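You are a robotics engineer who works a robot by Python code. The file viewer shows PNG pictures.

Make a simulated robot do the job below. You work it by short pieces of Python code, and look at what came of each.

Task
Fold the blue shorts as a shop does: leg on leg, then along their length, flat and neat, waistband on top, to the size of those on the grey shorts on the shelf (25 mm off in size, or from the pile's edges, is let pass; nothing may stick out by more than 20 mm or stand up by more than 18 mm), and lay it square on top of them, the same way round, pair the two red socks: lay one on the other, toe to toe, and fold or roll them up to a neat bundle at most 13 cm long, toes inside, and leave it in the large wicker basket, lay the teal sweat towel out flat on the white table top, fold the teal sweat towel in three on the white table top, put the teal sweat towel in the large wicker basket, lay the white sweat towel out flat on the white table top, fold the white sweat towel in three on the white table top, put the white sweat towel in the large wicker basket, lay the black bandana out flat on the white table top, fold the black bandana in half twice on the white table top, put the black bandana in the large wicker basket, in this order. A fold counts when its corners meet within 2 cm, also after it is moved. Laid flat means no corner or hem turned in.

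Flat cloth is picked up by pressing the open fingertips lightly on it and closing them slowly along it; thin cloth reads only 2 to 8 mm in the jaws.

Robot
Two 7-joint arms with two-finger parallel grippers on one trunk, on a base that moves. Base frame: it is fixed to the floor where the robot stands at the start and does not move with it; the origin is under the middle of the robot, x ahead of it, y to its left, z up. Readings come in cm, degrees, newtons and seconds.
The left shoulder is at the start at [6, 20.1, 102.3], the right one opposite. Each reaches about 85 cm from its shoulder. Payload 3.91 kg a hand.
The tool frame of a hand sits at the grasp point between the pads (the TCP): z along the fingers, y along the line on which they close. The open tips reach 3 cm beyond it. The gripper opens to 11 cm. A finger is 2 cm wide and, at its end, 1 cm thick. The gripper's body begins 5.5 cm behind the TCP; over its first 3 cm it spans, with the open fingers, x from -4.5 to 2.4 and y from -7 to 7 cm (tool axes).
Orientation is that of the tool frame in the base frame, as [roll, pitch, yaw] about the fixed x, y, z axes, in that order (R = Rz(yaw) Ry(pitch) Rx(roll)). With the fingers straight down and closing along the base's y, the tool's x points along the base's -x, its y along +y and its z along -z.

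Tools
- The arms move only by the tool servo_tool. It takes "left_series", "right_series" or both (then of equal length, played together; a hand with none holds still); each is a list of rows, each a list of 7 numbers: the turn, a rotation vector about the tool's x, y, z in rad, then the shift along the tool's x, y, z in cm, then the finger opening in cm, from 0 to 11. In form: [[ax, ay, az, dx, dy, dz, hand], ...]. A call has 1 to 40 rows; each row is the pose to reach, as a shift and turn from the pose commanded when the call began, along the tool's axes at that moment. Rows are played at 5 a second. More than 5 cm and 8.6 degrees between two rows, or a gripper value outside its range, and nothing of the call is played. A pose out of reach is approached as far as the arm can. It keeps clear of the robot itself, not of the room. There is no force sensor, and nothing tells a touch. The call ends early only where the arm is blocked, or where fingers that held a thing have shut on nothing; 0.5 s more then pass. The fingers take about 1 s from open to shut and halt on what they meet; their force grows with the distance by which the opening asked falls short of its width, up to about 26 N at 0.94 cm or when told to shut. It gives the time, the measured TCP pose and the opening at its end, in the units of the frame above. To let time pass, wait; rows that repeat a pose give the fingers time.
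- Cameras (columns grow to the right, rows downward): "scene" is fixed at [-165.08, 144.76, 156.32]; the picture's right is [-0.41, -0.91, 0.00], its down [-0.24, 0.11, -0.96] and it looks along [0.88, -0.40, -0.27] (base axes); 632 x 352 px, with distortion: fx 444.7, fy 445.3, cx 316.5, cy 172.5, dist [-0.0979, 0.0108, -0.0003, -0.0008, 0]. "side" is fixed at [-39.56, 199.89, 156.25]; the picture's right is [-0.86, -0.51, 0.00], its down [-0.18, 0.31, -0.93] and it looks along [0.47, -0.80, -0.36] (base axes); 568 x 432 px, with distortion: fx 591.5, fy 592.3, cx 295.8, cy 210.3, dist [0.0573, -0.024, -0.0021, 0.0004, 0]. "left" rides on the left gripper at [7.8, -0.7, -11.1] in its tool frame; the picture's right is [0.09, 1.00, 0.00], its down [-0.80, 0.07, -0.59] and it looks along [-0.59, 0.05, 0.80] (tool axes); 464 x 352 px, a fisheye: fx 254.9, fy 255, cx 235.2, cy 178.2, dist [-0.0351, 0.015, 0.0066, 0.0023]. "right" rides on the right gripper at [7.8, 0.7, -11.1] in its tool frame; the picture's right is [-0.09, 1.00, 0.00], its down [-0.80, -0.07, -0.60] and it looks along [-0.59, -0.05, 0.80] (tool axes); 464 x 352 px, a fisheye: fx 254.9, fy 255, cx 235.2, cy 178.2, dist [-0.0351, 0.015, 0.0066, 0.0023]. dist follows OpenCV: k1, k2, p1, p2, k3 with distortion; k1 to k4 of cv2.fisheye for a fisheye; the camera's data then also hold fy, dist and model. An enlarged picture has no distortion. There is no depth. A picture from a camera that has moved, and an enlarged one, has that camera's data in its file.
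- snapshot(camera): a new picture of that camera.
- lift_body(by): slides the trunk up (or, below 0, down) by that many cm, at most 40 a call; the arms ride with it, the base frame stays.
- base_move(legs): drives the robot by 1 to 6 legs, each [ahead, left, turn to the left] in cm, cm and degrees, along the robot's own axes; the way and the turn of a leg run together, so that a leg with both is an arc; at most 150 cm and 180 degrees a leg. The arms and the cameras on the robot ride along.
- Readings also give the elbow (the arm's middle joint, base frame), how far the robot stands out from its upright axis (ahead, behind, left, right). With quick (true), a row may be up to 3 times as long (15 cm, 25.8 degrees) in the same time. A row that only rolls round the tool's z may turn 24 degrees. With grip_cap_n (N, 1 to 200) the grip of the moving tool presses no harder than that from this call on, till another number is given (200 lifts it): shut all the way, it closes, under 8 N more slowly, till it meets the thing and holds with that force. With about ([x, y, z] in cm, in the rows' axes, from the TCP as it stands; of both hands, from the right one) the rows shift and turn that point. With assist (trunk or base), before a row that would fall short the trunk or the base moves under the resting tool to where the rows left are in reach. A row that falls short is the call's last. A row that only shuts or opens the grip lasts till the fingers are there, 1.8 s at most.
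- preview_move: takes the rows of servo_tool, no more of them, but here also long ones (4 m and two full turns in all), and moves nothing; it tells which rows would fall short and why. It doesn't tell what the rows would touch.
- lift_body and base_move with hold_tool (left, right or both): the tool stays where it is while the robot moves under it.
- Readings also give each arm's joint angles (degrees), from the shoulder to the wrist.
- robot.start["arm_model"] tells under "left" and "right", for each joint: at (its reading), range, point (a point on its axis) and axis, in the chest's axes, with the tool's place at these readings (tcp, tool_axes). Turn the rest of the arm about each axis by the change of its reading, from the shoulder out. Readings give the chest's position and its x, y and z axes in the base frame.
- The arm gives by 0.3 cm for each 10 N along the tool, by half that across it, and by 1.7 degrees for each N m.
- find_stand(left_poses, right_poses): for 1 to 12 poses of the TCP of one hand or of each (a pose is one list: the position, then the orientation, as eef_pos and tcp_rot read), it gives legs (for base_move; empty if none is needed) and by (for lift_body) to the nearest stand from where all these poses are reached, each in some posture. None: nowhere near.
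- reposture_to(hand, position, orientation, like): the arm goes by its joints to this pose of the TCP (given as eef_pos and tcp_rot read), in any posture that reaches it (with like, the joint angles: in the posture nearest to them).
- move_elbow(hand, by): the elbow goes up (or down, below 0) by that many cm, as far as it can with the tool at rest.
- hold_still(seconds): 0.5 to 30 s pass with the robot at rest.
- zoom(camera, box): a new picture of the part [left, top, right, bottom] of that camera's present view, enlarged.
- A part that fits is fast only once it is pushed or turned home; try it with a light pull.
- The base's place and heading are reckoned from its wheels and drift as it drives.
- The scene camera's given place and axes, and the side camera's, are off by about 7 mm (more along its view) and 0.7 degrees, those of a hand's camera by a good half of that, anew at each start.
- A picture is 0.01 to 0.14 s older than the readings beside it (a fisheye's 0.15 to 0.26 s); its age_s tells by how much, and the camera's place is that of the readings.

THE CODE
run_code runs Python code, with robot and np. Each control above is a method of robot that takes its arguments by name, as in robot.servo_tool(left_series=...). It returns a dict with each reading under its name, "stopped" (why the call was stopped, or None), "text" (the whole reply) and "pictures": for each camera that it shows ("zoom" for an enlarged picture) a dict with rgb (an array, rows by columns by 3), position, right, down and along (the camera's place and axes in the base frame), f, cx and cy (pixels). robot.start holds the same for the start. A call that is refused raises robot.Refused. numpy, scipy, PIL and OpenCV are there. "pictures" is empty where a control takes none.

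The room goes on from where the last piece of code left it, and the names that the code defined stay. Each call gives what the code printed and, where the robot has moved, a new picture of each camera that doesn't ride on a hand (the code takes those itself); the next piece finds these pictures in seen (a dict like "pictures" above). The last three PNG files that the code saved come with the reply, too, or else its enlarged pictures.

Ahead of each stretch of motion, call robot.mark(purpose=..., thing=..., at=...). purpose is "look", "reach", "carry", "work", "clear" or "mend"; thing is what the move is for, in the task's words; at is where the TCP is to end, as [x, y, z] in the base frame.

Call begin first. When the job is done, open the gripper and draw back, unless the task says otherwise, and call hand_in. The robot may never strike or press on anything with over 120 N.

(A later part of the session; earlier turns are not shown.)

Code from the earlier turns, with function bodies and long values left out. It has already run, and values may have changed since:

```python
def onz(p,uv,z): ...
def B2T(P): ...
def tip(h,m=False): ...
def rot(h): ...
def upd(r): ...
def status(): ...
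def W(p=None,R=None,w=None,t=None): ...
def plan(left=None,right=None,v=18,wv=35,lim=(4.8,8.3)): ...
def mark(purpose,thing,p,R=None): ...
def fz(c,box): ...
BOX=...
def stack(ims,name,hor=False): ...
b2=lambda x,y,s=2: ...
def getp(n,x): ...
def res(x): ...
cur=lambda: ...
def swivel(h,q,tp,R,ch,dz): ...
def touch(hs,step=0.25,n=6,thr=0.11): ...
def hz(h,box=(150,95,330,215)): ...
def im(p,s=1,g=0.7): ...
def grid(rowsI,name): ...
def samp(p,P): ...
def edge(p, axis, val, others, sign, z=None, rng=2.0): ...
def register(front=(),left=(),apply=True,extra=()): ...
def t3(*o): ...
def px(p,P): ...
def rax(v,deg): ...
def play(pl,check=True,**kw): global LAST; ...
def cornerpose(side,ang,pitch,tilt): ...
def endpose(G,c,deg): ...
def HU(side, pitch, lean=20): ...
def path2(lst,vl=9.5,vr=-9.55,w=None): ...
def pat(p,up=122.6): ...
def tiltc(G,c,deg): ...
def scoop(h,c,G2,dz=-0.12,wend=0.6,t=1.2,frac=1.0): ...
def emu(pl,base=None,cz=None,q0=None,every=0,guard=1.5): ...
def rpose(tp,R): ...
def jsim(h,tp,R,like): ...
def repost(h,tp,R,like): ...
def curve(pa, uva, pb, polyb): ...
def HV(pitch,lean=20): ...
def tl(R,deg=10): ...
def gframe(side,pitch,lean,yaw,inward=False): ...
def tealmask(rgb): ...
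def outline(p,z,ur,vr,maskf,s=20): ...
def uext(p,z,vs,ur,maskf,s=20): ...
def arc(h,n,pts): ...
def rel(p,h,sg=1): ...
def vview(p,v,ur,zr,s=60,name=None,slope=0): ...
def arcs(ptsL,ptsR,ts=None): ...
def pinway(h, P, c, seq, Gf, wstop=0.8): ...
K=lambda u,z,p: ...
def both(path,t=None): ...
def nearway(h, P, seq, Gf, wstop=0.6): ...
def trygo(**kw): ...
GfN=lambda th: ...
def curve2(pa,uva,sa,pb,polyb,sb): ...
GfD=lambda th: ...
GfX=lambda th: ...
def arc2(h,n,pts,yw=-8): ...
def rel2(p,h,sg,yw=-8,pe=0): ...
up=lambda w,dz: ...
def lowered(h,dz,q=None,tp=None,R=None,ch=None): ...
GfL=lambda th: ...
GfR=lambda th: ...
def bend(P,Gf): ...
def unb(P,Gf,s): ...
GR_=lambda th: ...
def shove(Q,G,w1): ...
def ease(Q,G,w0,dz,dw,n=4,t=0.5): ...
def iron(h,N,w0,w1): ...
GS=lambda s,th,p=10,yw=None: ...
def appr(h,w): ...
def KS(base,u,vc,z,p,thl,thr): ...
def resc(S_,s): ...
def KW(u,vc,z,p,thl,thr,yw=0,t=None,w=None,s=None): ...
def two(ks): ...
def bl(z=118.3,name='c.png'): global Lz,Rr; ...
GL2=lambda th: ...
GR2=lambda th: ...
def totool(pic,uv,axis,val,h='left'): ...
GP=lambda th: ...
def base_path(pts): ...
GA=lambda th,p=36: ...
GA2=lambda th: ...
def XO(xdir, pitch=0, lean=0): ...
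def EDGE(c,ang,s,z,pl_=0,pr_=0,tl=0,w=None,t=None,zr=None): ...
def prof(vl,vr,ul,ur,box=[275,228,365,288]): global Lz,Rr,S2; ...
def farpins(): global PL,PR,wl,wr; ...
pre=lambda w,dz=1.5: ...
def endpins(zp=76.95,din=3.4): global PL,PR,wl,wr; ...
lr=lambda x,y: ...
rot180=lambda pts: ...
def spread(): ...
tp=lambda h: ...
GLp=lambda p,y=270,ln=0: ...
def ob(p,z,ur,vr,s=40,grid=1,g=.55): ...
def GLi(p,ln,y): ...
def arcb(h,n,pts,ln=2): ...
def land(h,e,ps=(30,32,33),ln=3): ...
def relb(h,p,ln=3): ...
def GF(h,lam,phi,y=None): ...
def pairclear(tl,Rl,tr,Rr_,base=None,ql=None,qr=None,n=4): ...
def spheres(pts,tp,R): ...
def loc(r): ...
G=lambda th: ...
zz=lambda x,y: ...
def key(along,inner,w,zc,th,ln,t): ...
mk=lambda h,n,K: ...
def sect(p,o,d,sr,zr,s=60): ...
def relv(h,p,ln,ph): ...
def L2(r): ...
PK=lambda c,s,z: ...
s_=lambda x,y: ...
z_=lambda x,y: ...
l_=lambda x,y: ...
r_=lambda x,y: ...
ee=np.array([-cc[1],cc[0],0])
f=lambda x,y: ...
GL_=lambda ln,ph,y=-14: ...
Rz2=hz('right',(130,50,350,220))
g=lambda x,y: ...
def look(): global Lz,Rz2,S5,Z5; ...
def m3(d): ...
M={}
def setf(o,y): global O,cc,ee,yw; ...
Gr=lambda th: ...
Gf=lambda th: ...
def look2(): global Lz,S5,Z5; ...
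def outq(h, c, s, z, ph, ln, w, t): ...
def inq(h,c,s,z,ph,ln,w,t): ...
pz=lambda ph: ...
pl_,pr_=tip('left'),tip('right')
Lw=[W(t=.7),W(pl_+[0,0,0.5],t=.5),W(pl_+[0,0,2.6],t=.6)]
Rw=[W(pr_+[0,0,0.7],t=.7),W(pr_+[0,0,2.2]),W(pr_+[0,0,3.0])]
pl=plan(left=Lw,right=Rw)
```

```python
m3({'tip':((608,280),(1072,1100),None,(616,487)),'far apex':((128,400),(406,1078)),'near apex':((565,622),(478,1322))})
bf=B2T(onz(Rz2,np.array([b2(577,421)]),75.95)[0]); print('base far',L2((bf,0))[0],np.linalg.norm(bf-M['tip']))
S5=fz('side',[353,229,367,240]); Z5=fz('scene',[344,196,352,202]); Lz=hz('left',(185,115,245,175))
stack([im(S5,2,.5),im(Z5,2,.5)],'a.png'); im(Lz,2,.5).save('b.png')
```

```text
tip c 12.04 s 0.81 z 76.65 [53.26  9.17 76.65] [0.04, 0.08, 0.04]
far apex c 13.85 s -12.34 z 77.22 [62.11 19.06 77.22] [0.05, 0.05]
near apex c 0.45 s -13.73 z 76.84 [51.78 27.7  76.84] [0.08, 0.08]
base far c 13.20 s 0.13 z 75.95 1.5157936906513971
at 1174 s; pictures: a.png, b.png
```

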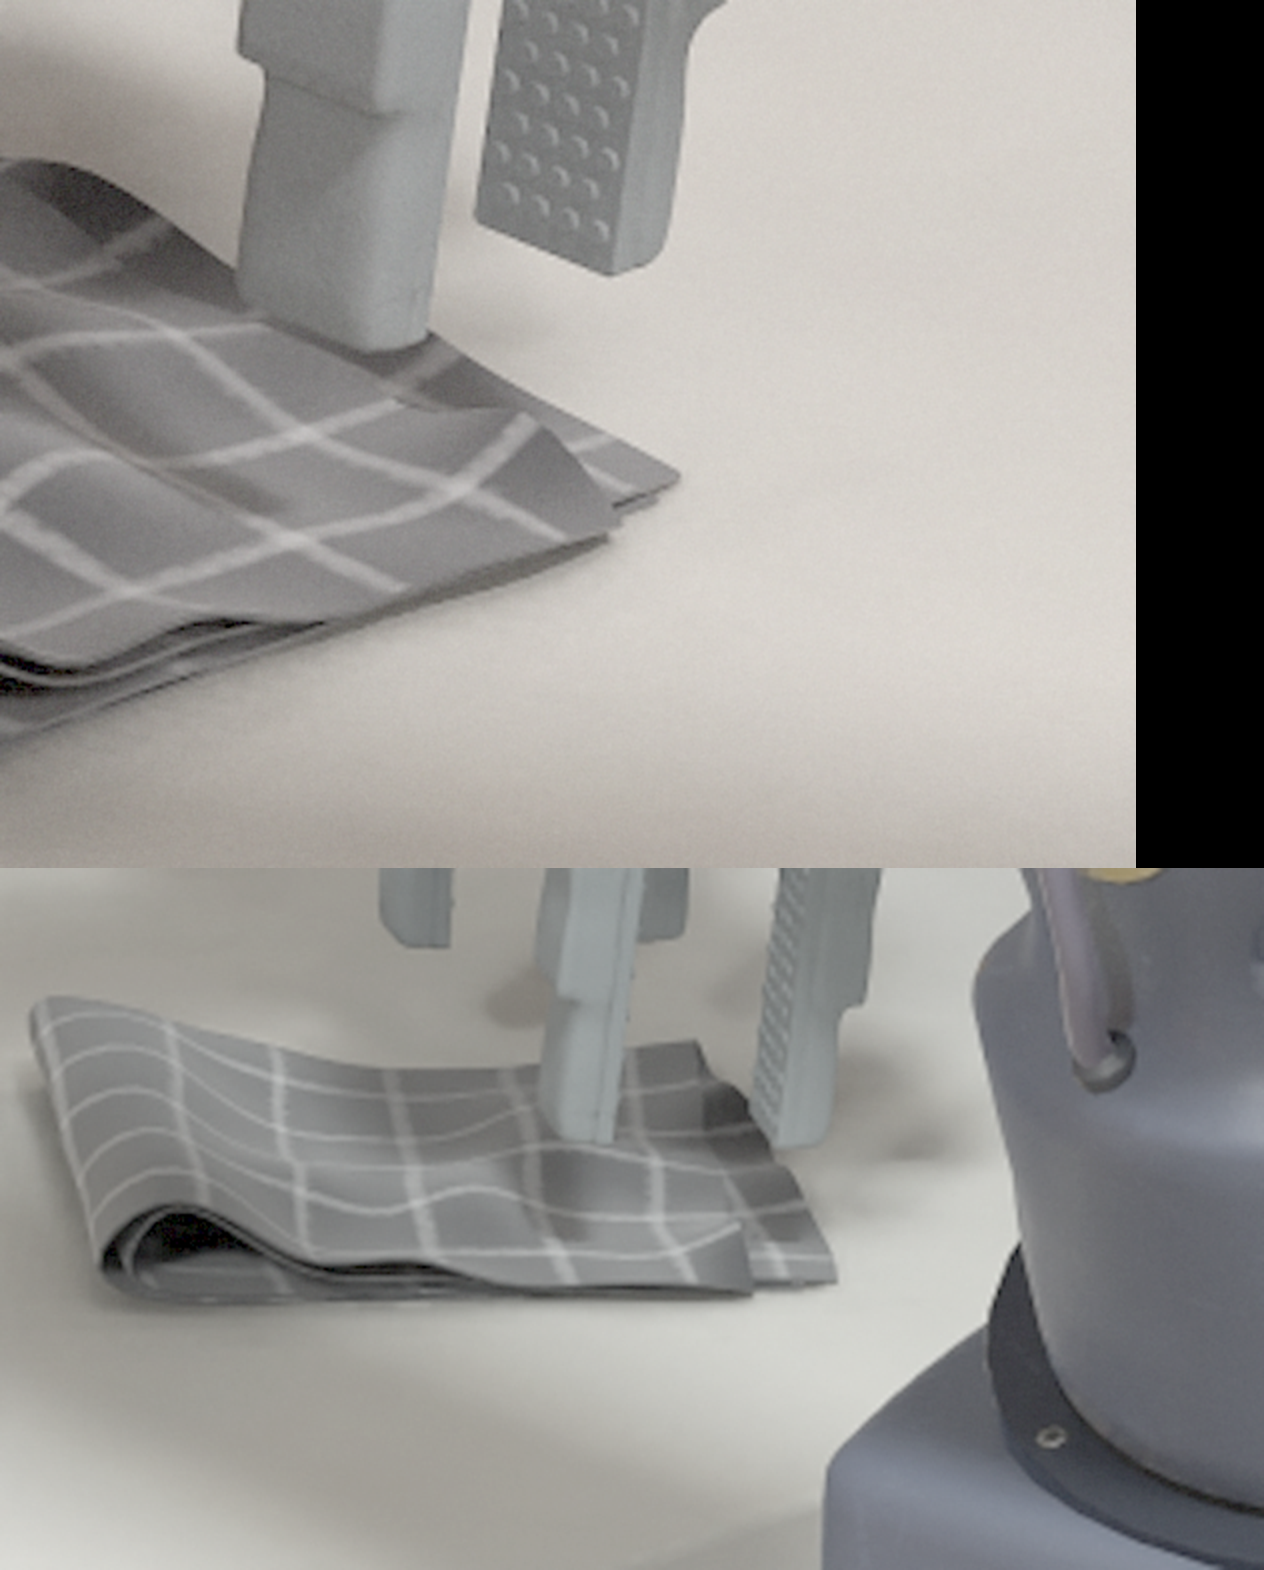

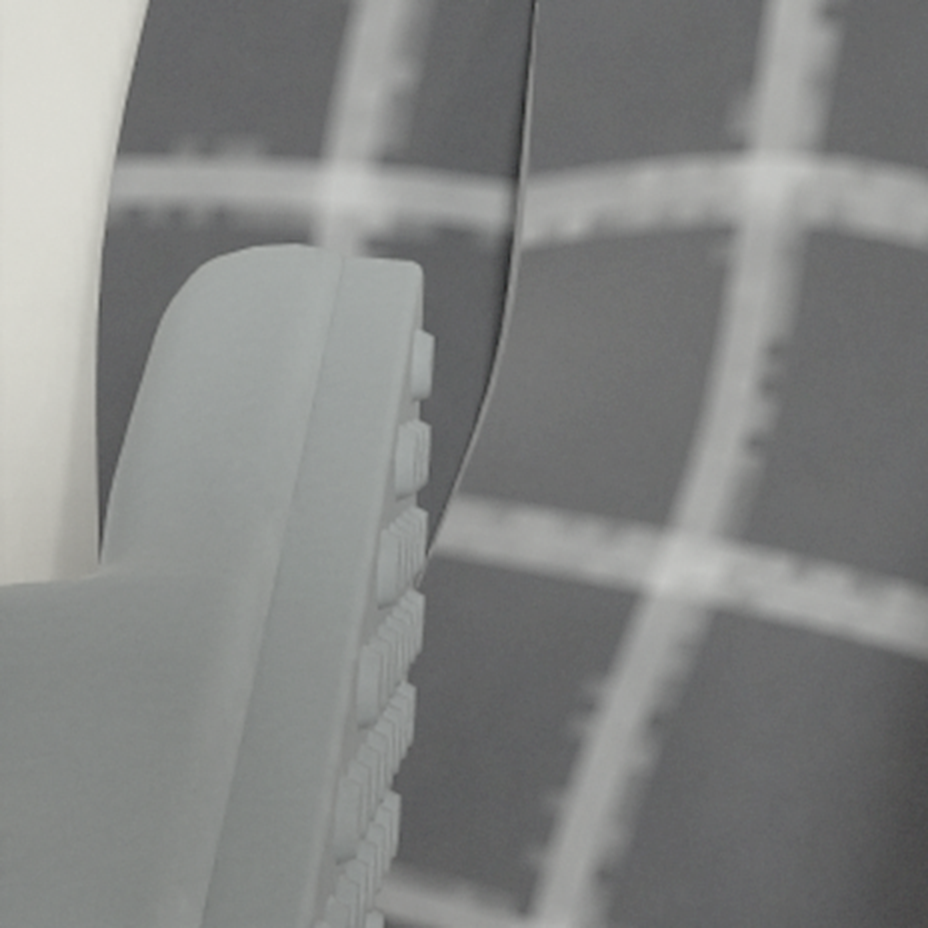

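```python
Lz=hz('left',(185,95,245,155)); im(Lz,2,.5).save('b.png')
Lz=hz('left',(130,60,360,220))
m3({'A':((660,500),(806,1287),(309,374)),'C':((682,478),(838,1280),(270,384)),'D':((622,523),(753,1290),(367,360)),'B':((608,537),(750,1296))})
for a,b in ['AB','CD','AC','AD','BC','BD']: print(a,b,round(np.linalg.norm(M[a]-M[b]),2),end='; ')
```

```text
A c -0.32 s -0.35 z 75.85 [43.66 17.03 75.85] [0.11, 0.06, 0.16]
C c -0.05 s 0.38 z 75.83 [43.47 16.28 75.83] [0.11, 0.02, 0.13]
D c -0.71 s -1.46 z 76.02 [43.96 18.18 76.02] [0.09, 0.06, 0.13]
B c -0.64 s -1.47 z 75.83 [44.02 18.15 75.83] [0.02, 0.02]
A B 1.17; C D 1.97; A C 0.77; A D 1.2; B C 1.94; B D 0.2;
at 1174 s; pictures: b.png
```

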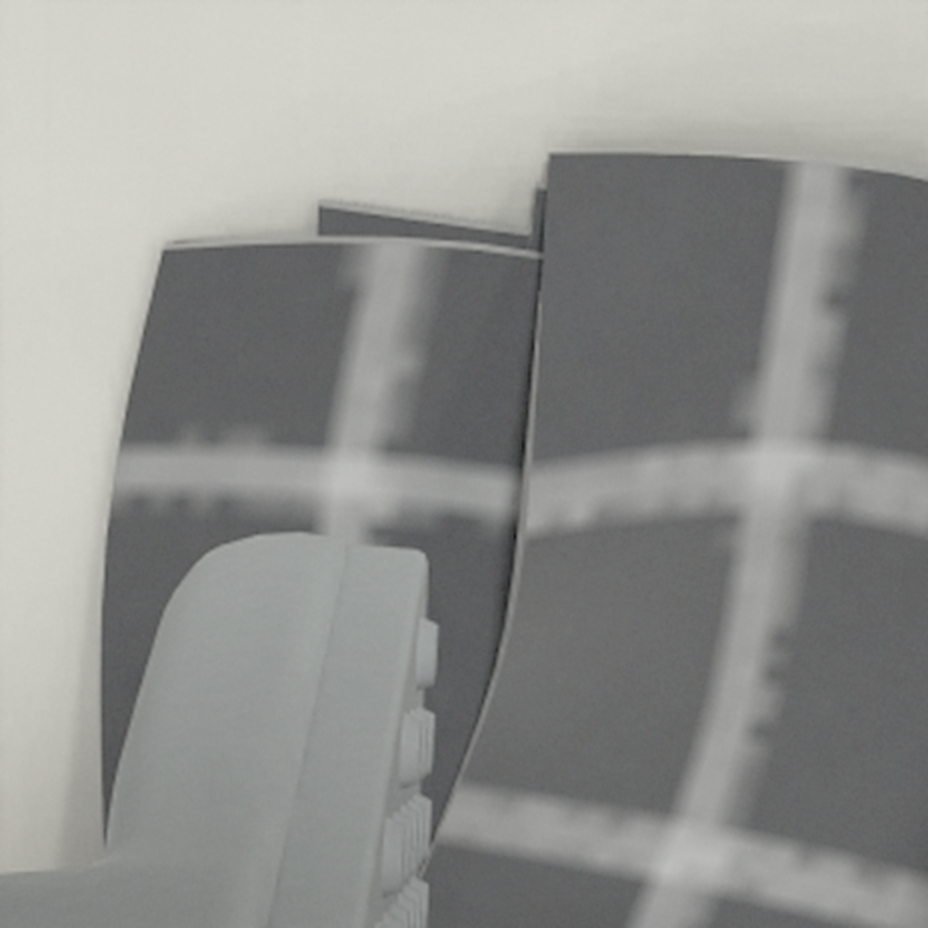

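```python
pzb=lambda ph,zb:zb+0.75*np.sin(np.radians(ph))
Lw=[outq('left',1.15,-0.4,77.4,20,3,1.6,.9),outq('left',1.15,-0.4,pzb(22,76.09),22,3,1.6,.7),outq('left',0.85,-0.8,pzb(22,76.1),22,3,1.6,.7),outq('left',0.5,-1.2,pzb(22,76.13),22,3,1.6,.7)]
Rw=[W(pr_+[0,0,0.9]),W(pr_),W(),W()]
pl=plan(left=Lw,right=Rw); emu(pl,guard=1.0)
mark('mend','black bandana',Lw[-1]['p'],Lw[-1]['R'])
try: play(pl)
except RuntimeError as e: print(e)
status(); look2()
```

```text
left rows 17 q [-25.  66.  26. 104. -75.  65.  69.] elbow [ 41.  34. 120.] wrist [39. 11. 98.] err 0.04 {'table': 6.3}
right rows 17 q [ 15.  61.  39.  94. -65.  60. -90.] elbow [ 42. -12. 115.] wrist [ 56.  11. 100.] err 0.0 {}
arm-arm 2.6
t 1178.1 base [ 7.11 21.26] -0.5 chest z 102.48
  left tip [45.31 17.8  76.76] dev [ 0.08 -0.1   0.05] 0.26 w 1.72 elbow [ 41.1   33.99 119.9 ] q [-25.0, 65.9, 26.5, 103.8, -74.9, 65.7, 68.9]
  right tip [55.58 11.76 76.29] dev [-0.08  0.04  0.01] 0.43 w 3.62 elbow [ 41.3  -11.77 115.3 ] q [15.3, 60.8, 38.8, 94.5, -64.3, 59.5, -90.1]
at 1178 s; pictures: scene, side, a.png, b.png
```

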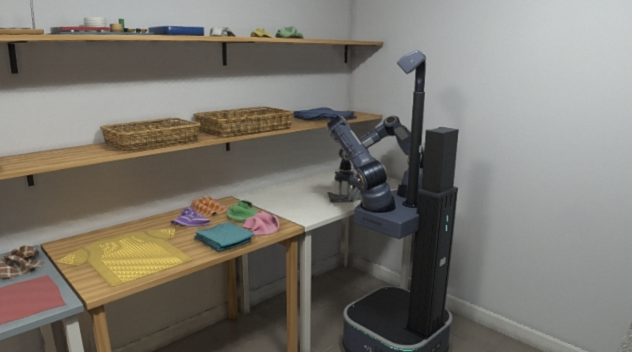

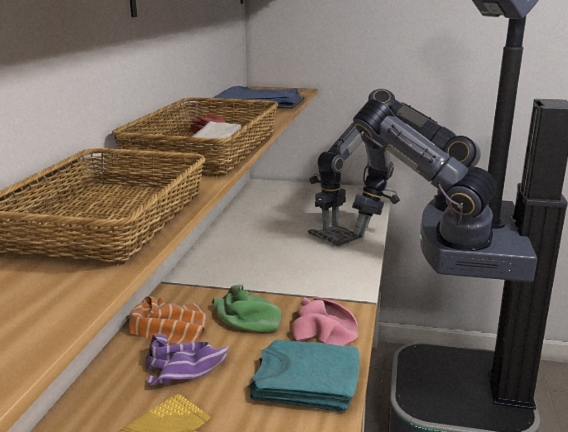

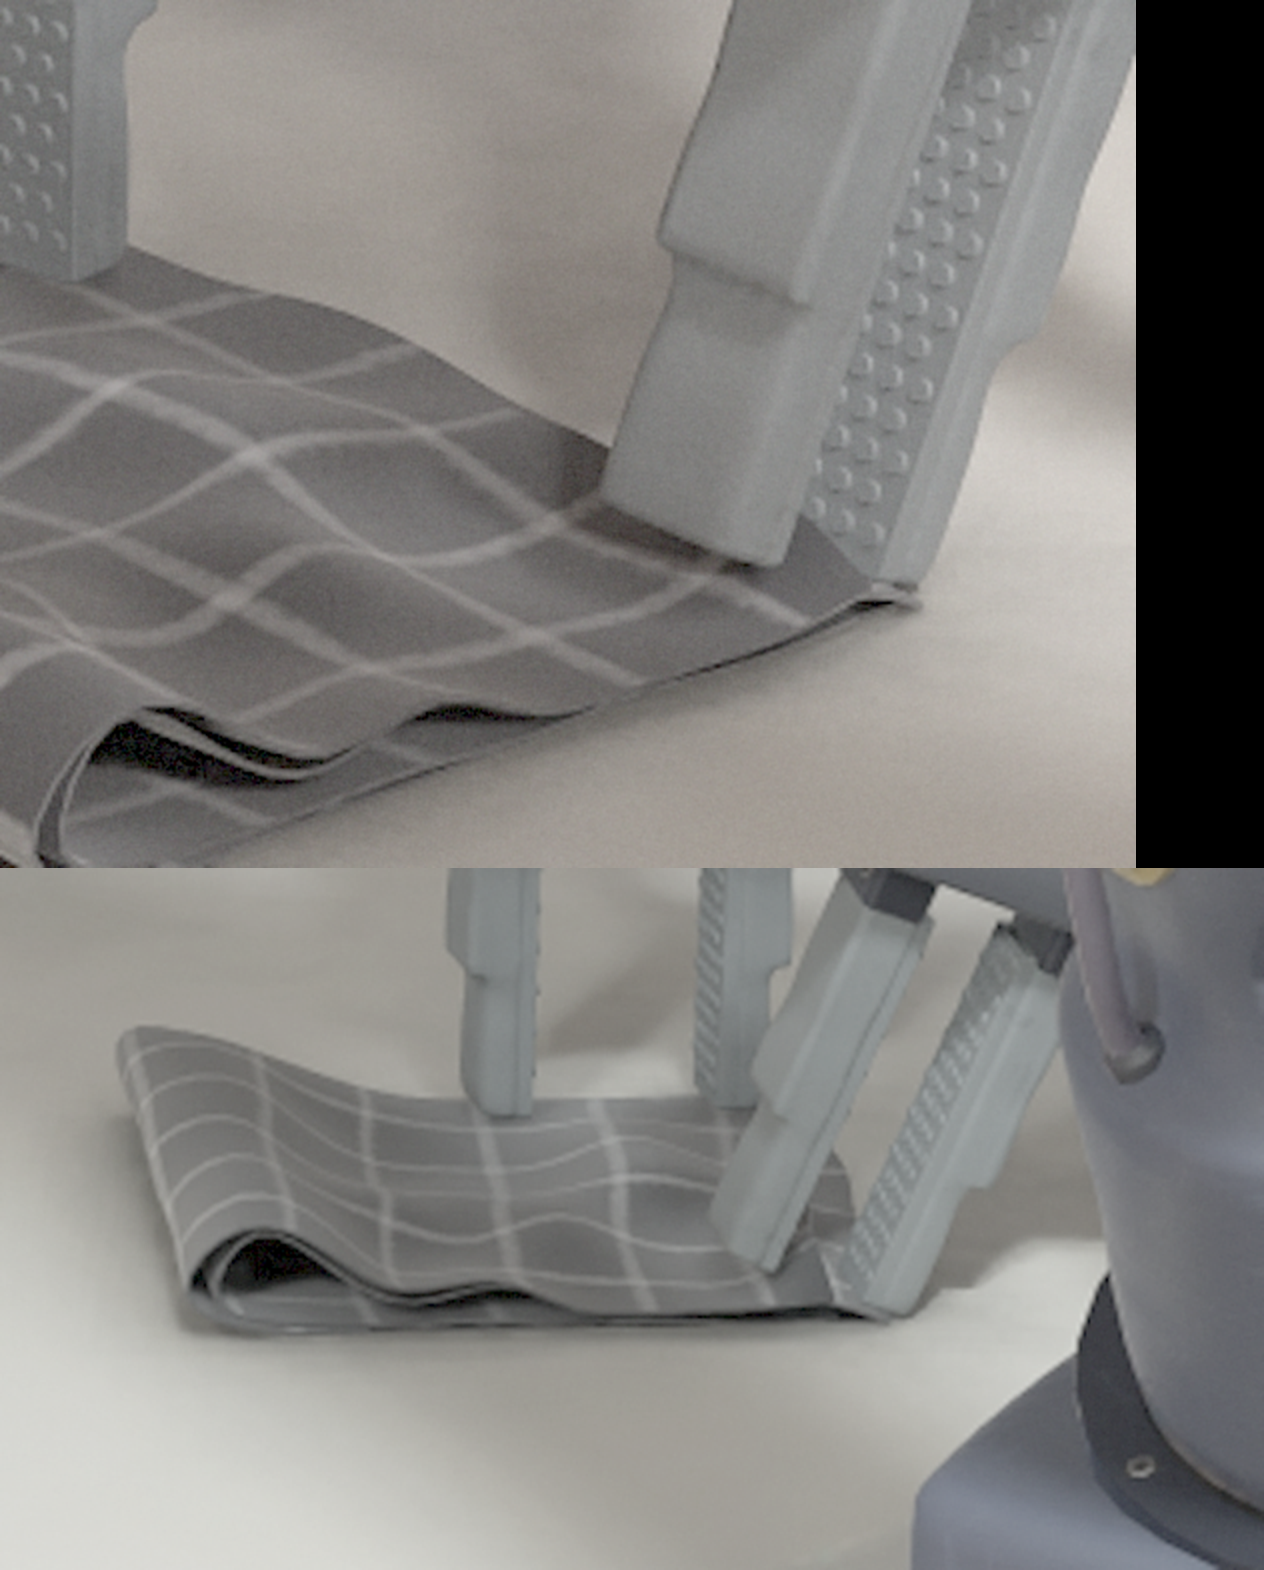

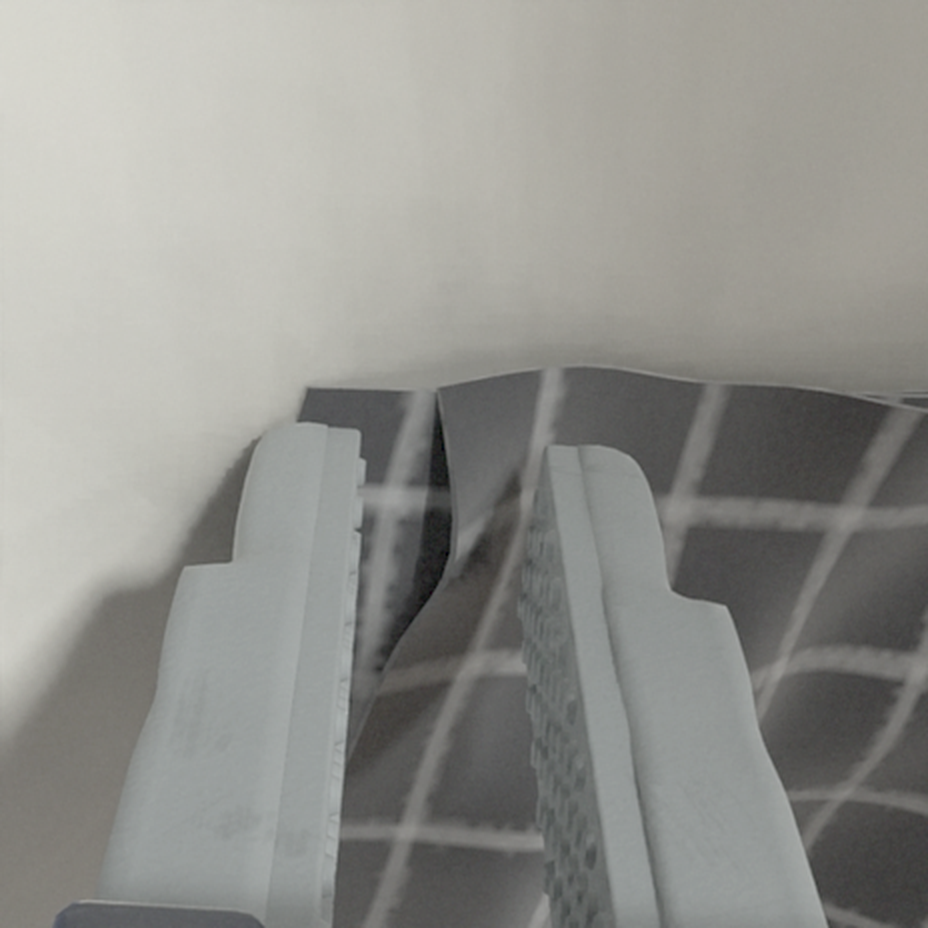

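```python
Lw=[outq('left',0.5,s_,pzb(ph,76.13),ph,3,w,t) for s_,ph,w,t in [(-1.27,14,2.1,.6),(-1.36,3.5,2.1,.8),(-1.36,4.5,1.35,1.0)]]
pl=plan(left=Lw); emu(pl,guard=1.0)
mark('mend','black bandana',Lw[-1]['p'],Lw[-1]['R'])
try: play(pl)
except RuntimeError as e: print(e)
status(); look2()
```

```text
left rows 14 q [-11.  62.  32. 107. -72.  53.  58.] elbow [ 43.  41. 119.] wrist [ 43.  17. 100.] err 0.04 {'table': 6.5}
arm-arm 3.0
t 1181.0 base [ 7.12 21.27] -0.5 chest z 102.5
  left tip [45.36 18.01 76.28] dev [0.08 0.03 0.04] 0.31 w 1.34 elbow [ 42.56  41.72 119.2 ] q [-10.6, 62.3, 32.2, 107.1, -72.3, 53.6, 59.2]
  right tip [55.57 11.78 76.29] dev [-0.09  0.05  0.01] 0.37 w 3.62 elbow [ 41.3  -11.77 115.4 ] q [15.3, 60.8, 38.7, 94.5, -64.4, 59.4, -90.1]
at 1181 s; pictures: scene, side, a.png, b.png
```

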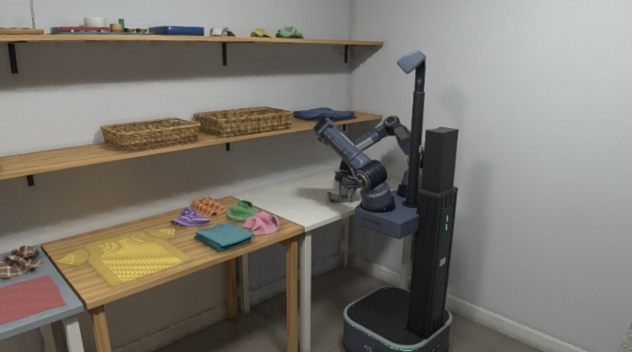

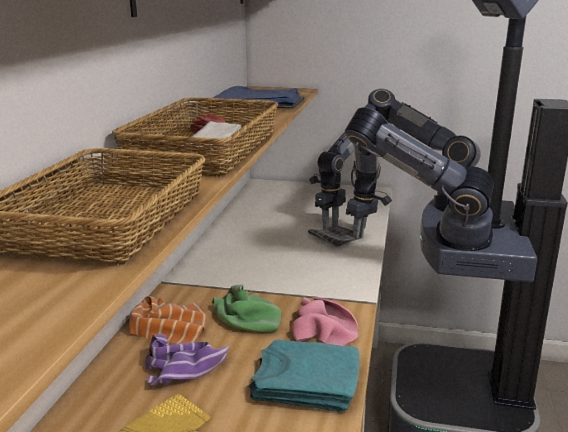

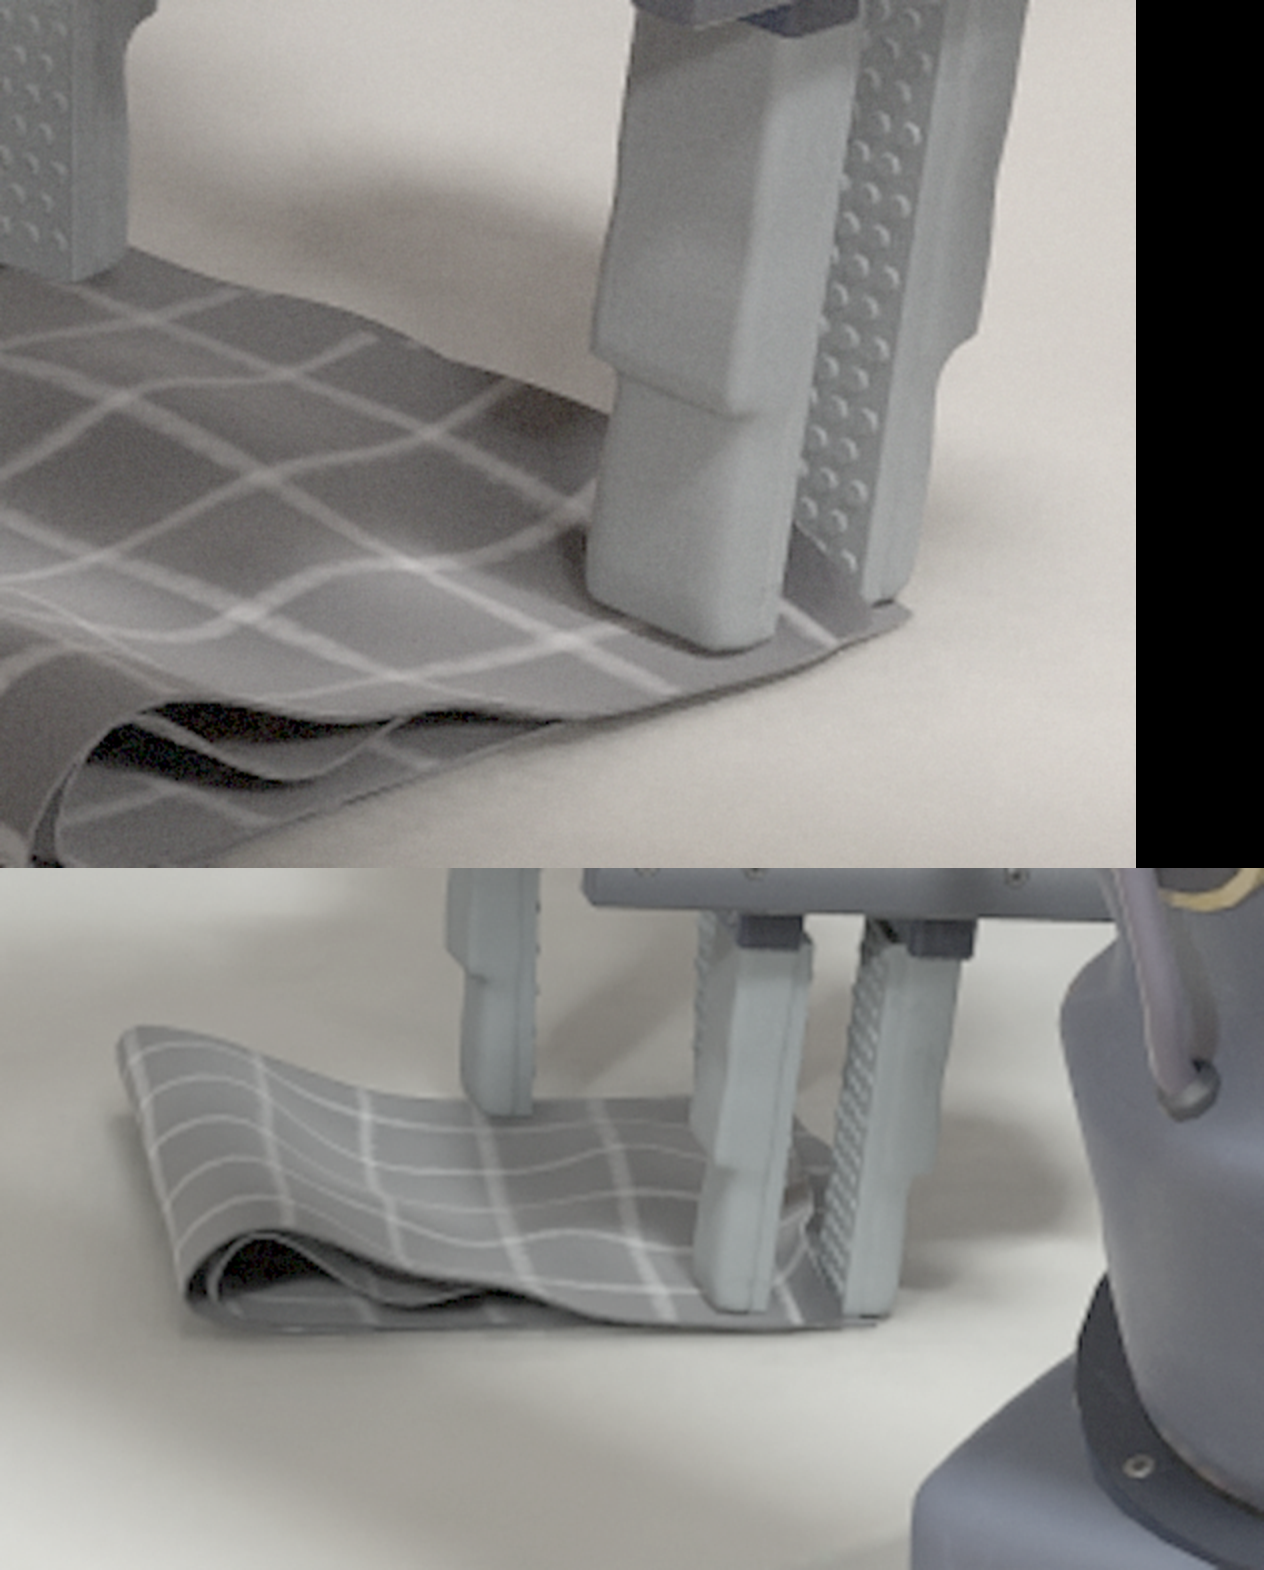

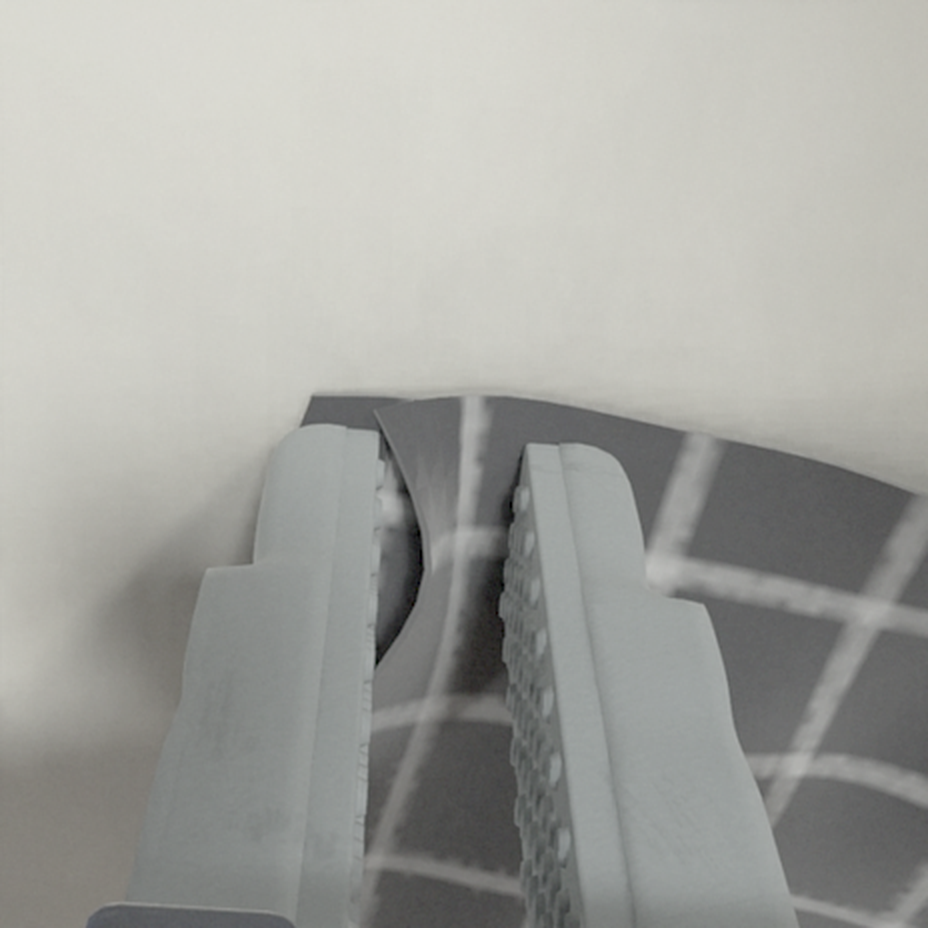

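```python
pl_,pr_=tip('left'),tip('right')
Lw=[W(t=.7),W(pl_+[0,0,0.5],None,1.9,t=.6),W(pl_+[0,0,3.2]+0.8*ee,None,3.6,t=.7)]
Rw=[W(pr_+[0,0,0.7],t=.7),W(pr_+[0,0,2.2]),W(pr_+[0,0,3.2])]
pl=plan(left=Lw,right=Rw); emu(pl,guard=1.0)
mark('clear','black bandana',Lw[-1]['p'],rot('left'))
play(pl); upd(robot.hold_still(seconds=1.5)); status(); look()
```

```text
left rows 12 q [ -9.  58.  35. 107. -68.  57.  55.] elbow [ 42.  43. 121.] wrist [ 44.  18. 103.] err 0.02 {}
right rows 12 q [ 15.  58.  41.  94. -61.  63. -91.] elbow [ 41. -12. 117.] wrist [ 56.  11. 103.] err 0.0 {}
arm-arm 3.0
t 1185.3 base [ 7.11 21.26] -0.5 chest z 102.39
  left tip [45.76 18.56 79.38] dev [ 0.04 -0.08 -0.06] 0.3 w 3.43 elbow [ 41.43  43.16 120.9 ] q [-9.6, 58.0, 35.0, 107.1, -67.4, 56.7, 54.9]
  right tip [55.57 11.79 79.37] dev [-0.09  0.07 -0.11] 0.45 w 3.64 elbow [ 40.34 -12.24 116.8 ] q [15.6, 57.6, 41.8, 94.8, -61.9, 62.8, -91.0]
at 1185 s; pictures: scene, side, a.png, b.png, c.png
```

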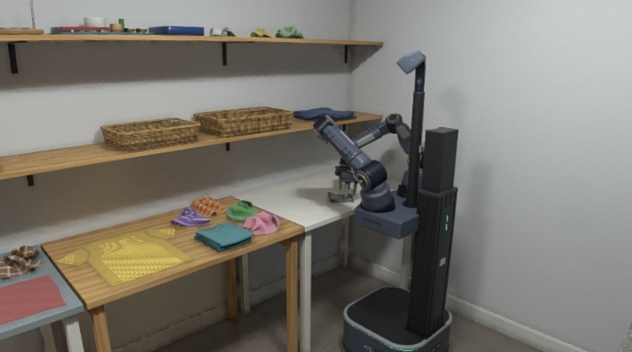

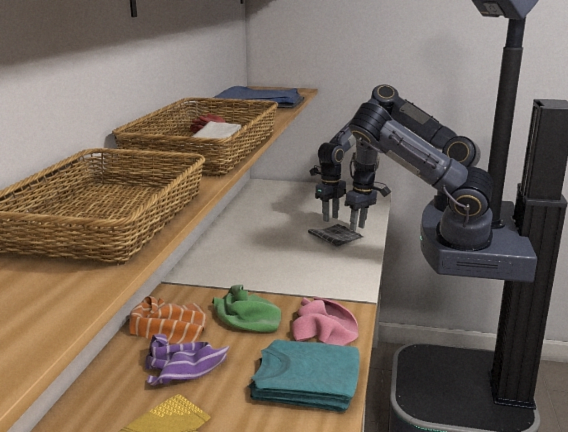

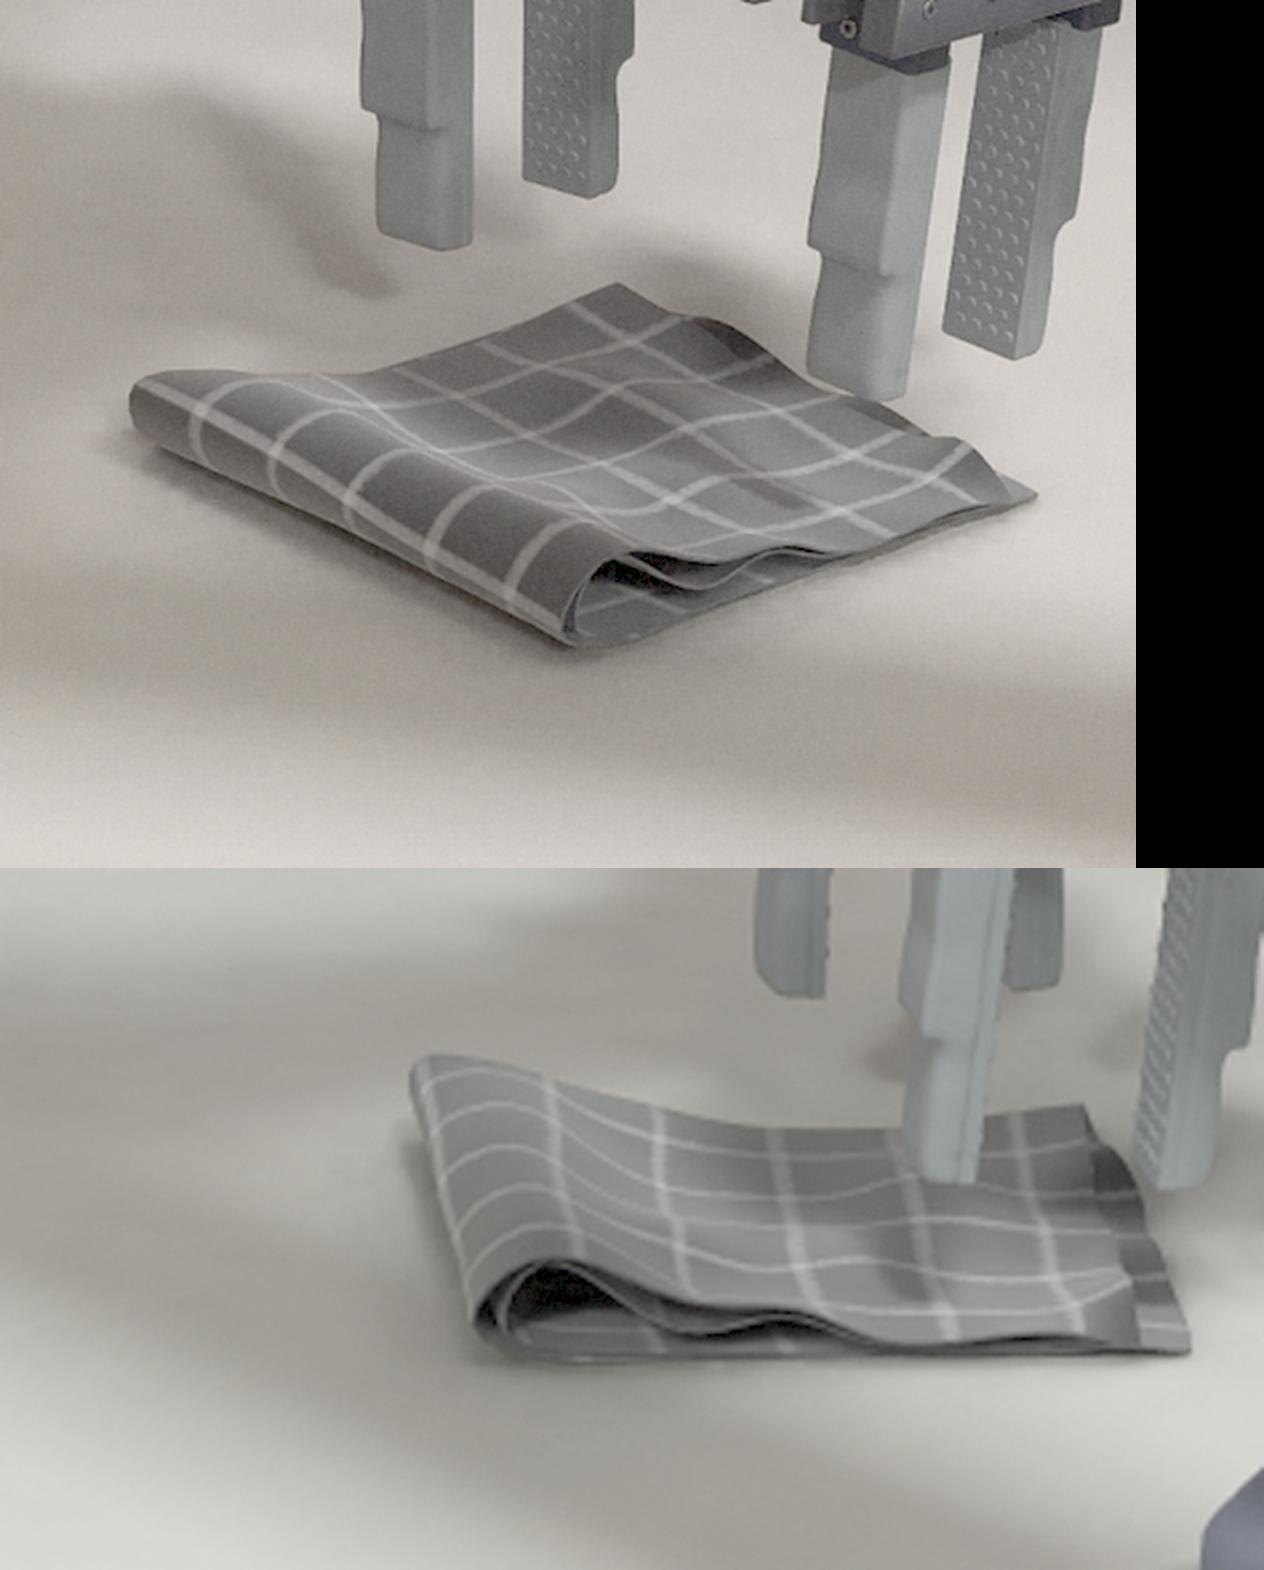

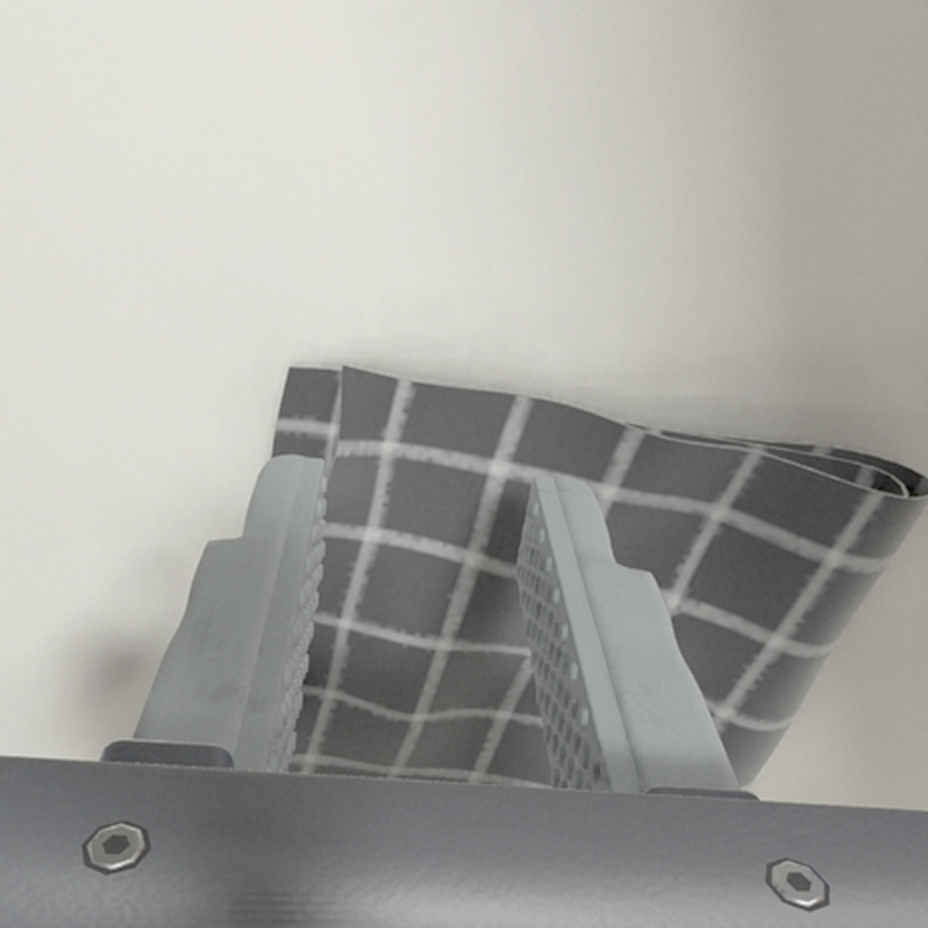

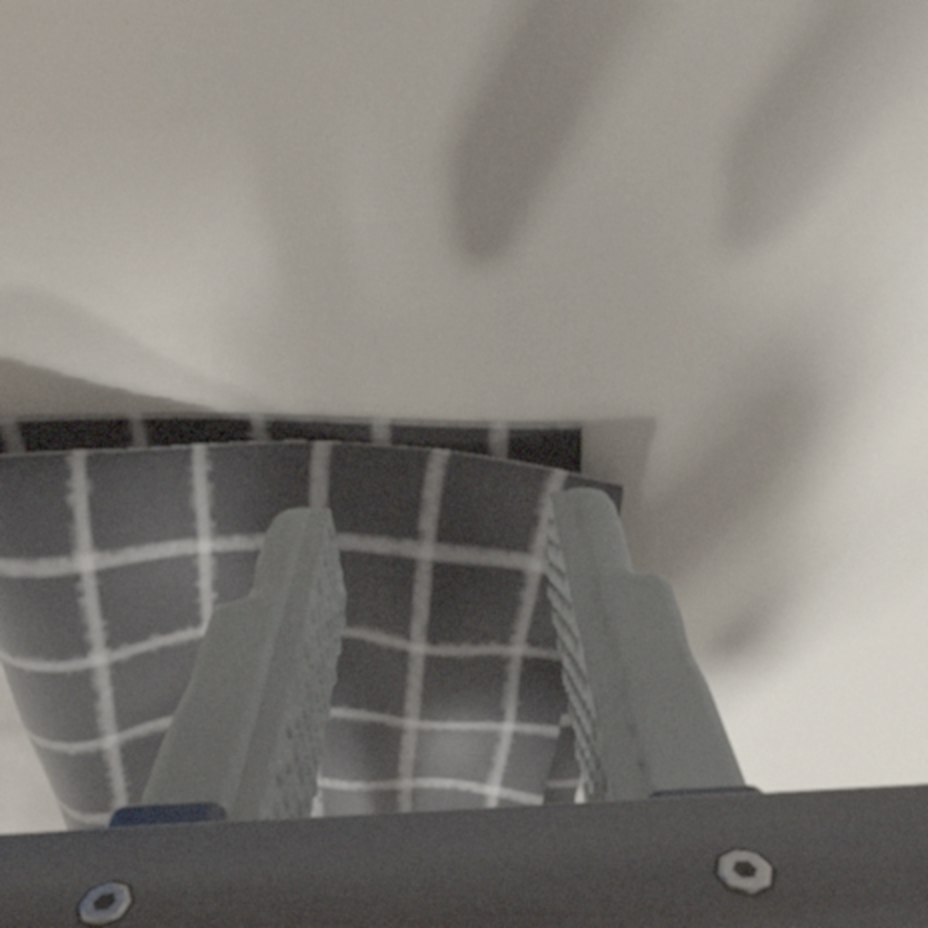

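```python
m3({'C':((1039,494),(1192,1350),(290,367)),'D':((1013,503),(1140,1342),(343,366)),'tip':((617,283),(1084,1104),None,(623,488)),'far apex':((129,400),(409,1078)),'near apex':((561,620),(470,1322))})
bf=B2T(onz(Rz2,np.array([b2(582,423)]),75.95)[0]); print('base far',L2((bf,0))[0],np.linalg.norm(bf-M['tip']),'CD',np.linalg.norm(M['C']-M['D']))
S6=fz('side',[353,229,367,240]); im(S6,2,.45).save('b.png')
Sb=fz('side',[170,70,290,160]); im(Sb,2,.8).save('a.png')
print(BOX)
```

```text
C c -0.73 s -0.24 z 75.91 [43.26 17.18 75.91] [0.1, 0.05, 0.13]
D c -0.89 s -1.31 z 76.13 [43.72 18.15 76.13] [0.1, 0.02, 0.1]
tip c 11.88 s 0.98 z 76.60 [53.03  9.11 76.6 ] [0.01, 0.04, 0.03]
far apex c 13.89 s -12.28 z 77.19 [62.11 18.98 77.19] [0.04, 0.04]
near apex c 0.42 s -13.87 z 76.90 [51.83 27.83 76.9 ] [0.12, 0.12]
base far c 13.06 s 0.23 z 75.95 1.5405798354148224 CD 1.0969503179269282
{'shelf': ([67, -37, 113], [98, 250, 115.8]), 'upper': ([67, -36, 158.5], [98, 250, 162]), 'table': ([35.8, -37, 72], [98, 250, 75.9]), 'wall': ([97.3, -99, 0], [120, 250, 250]), 'rwall': ([-99, -60, 0], [120, -37, 250]), 'bfront': ([66.8, 39, 116], [69.3, 84, 125.7]), 'bright': ([67, 38.5, 116], [96, 41, 125.7]), 'bleft': ([67, 81, 116], [96, 84, 125.7]), 'bback': ([93, 39, 116], [96, 84, 125.7])}
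at 1185 s; pictures: b.png, a.png
```

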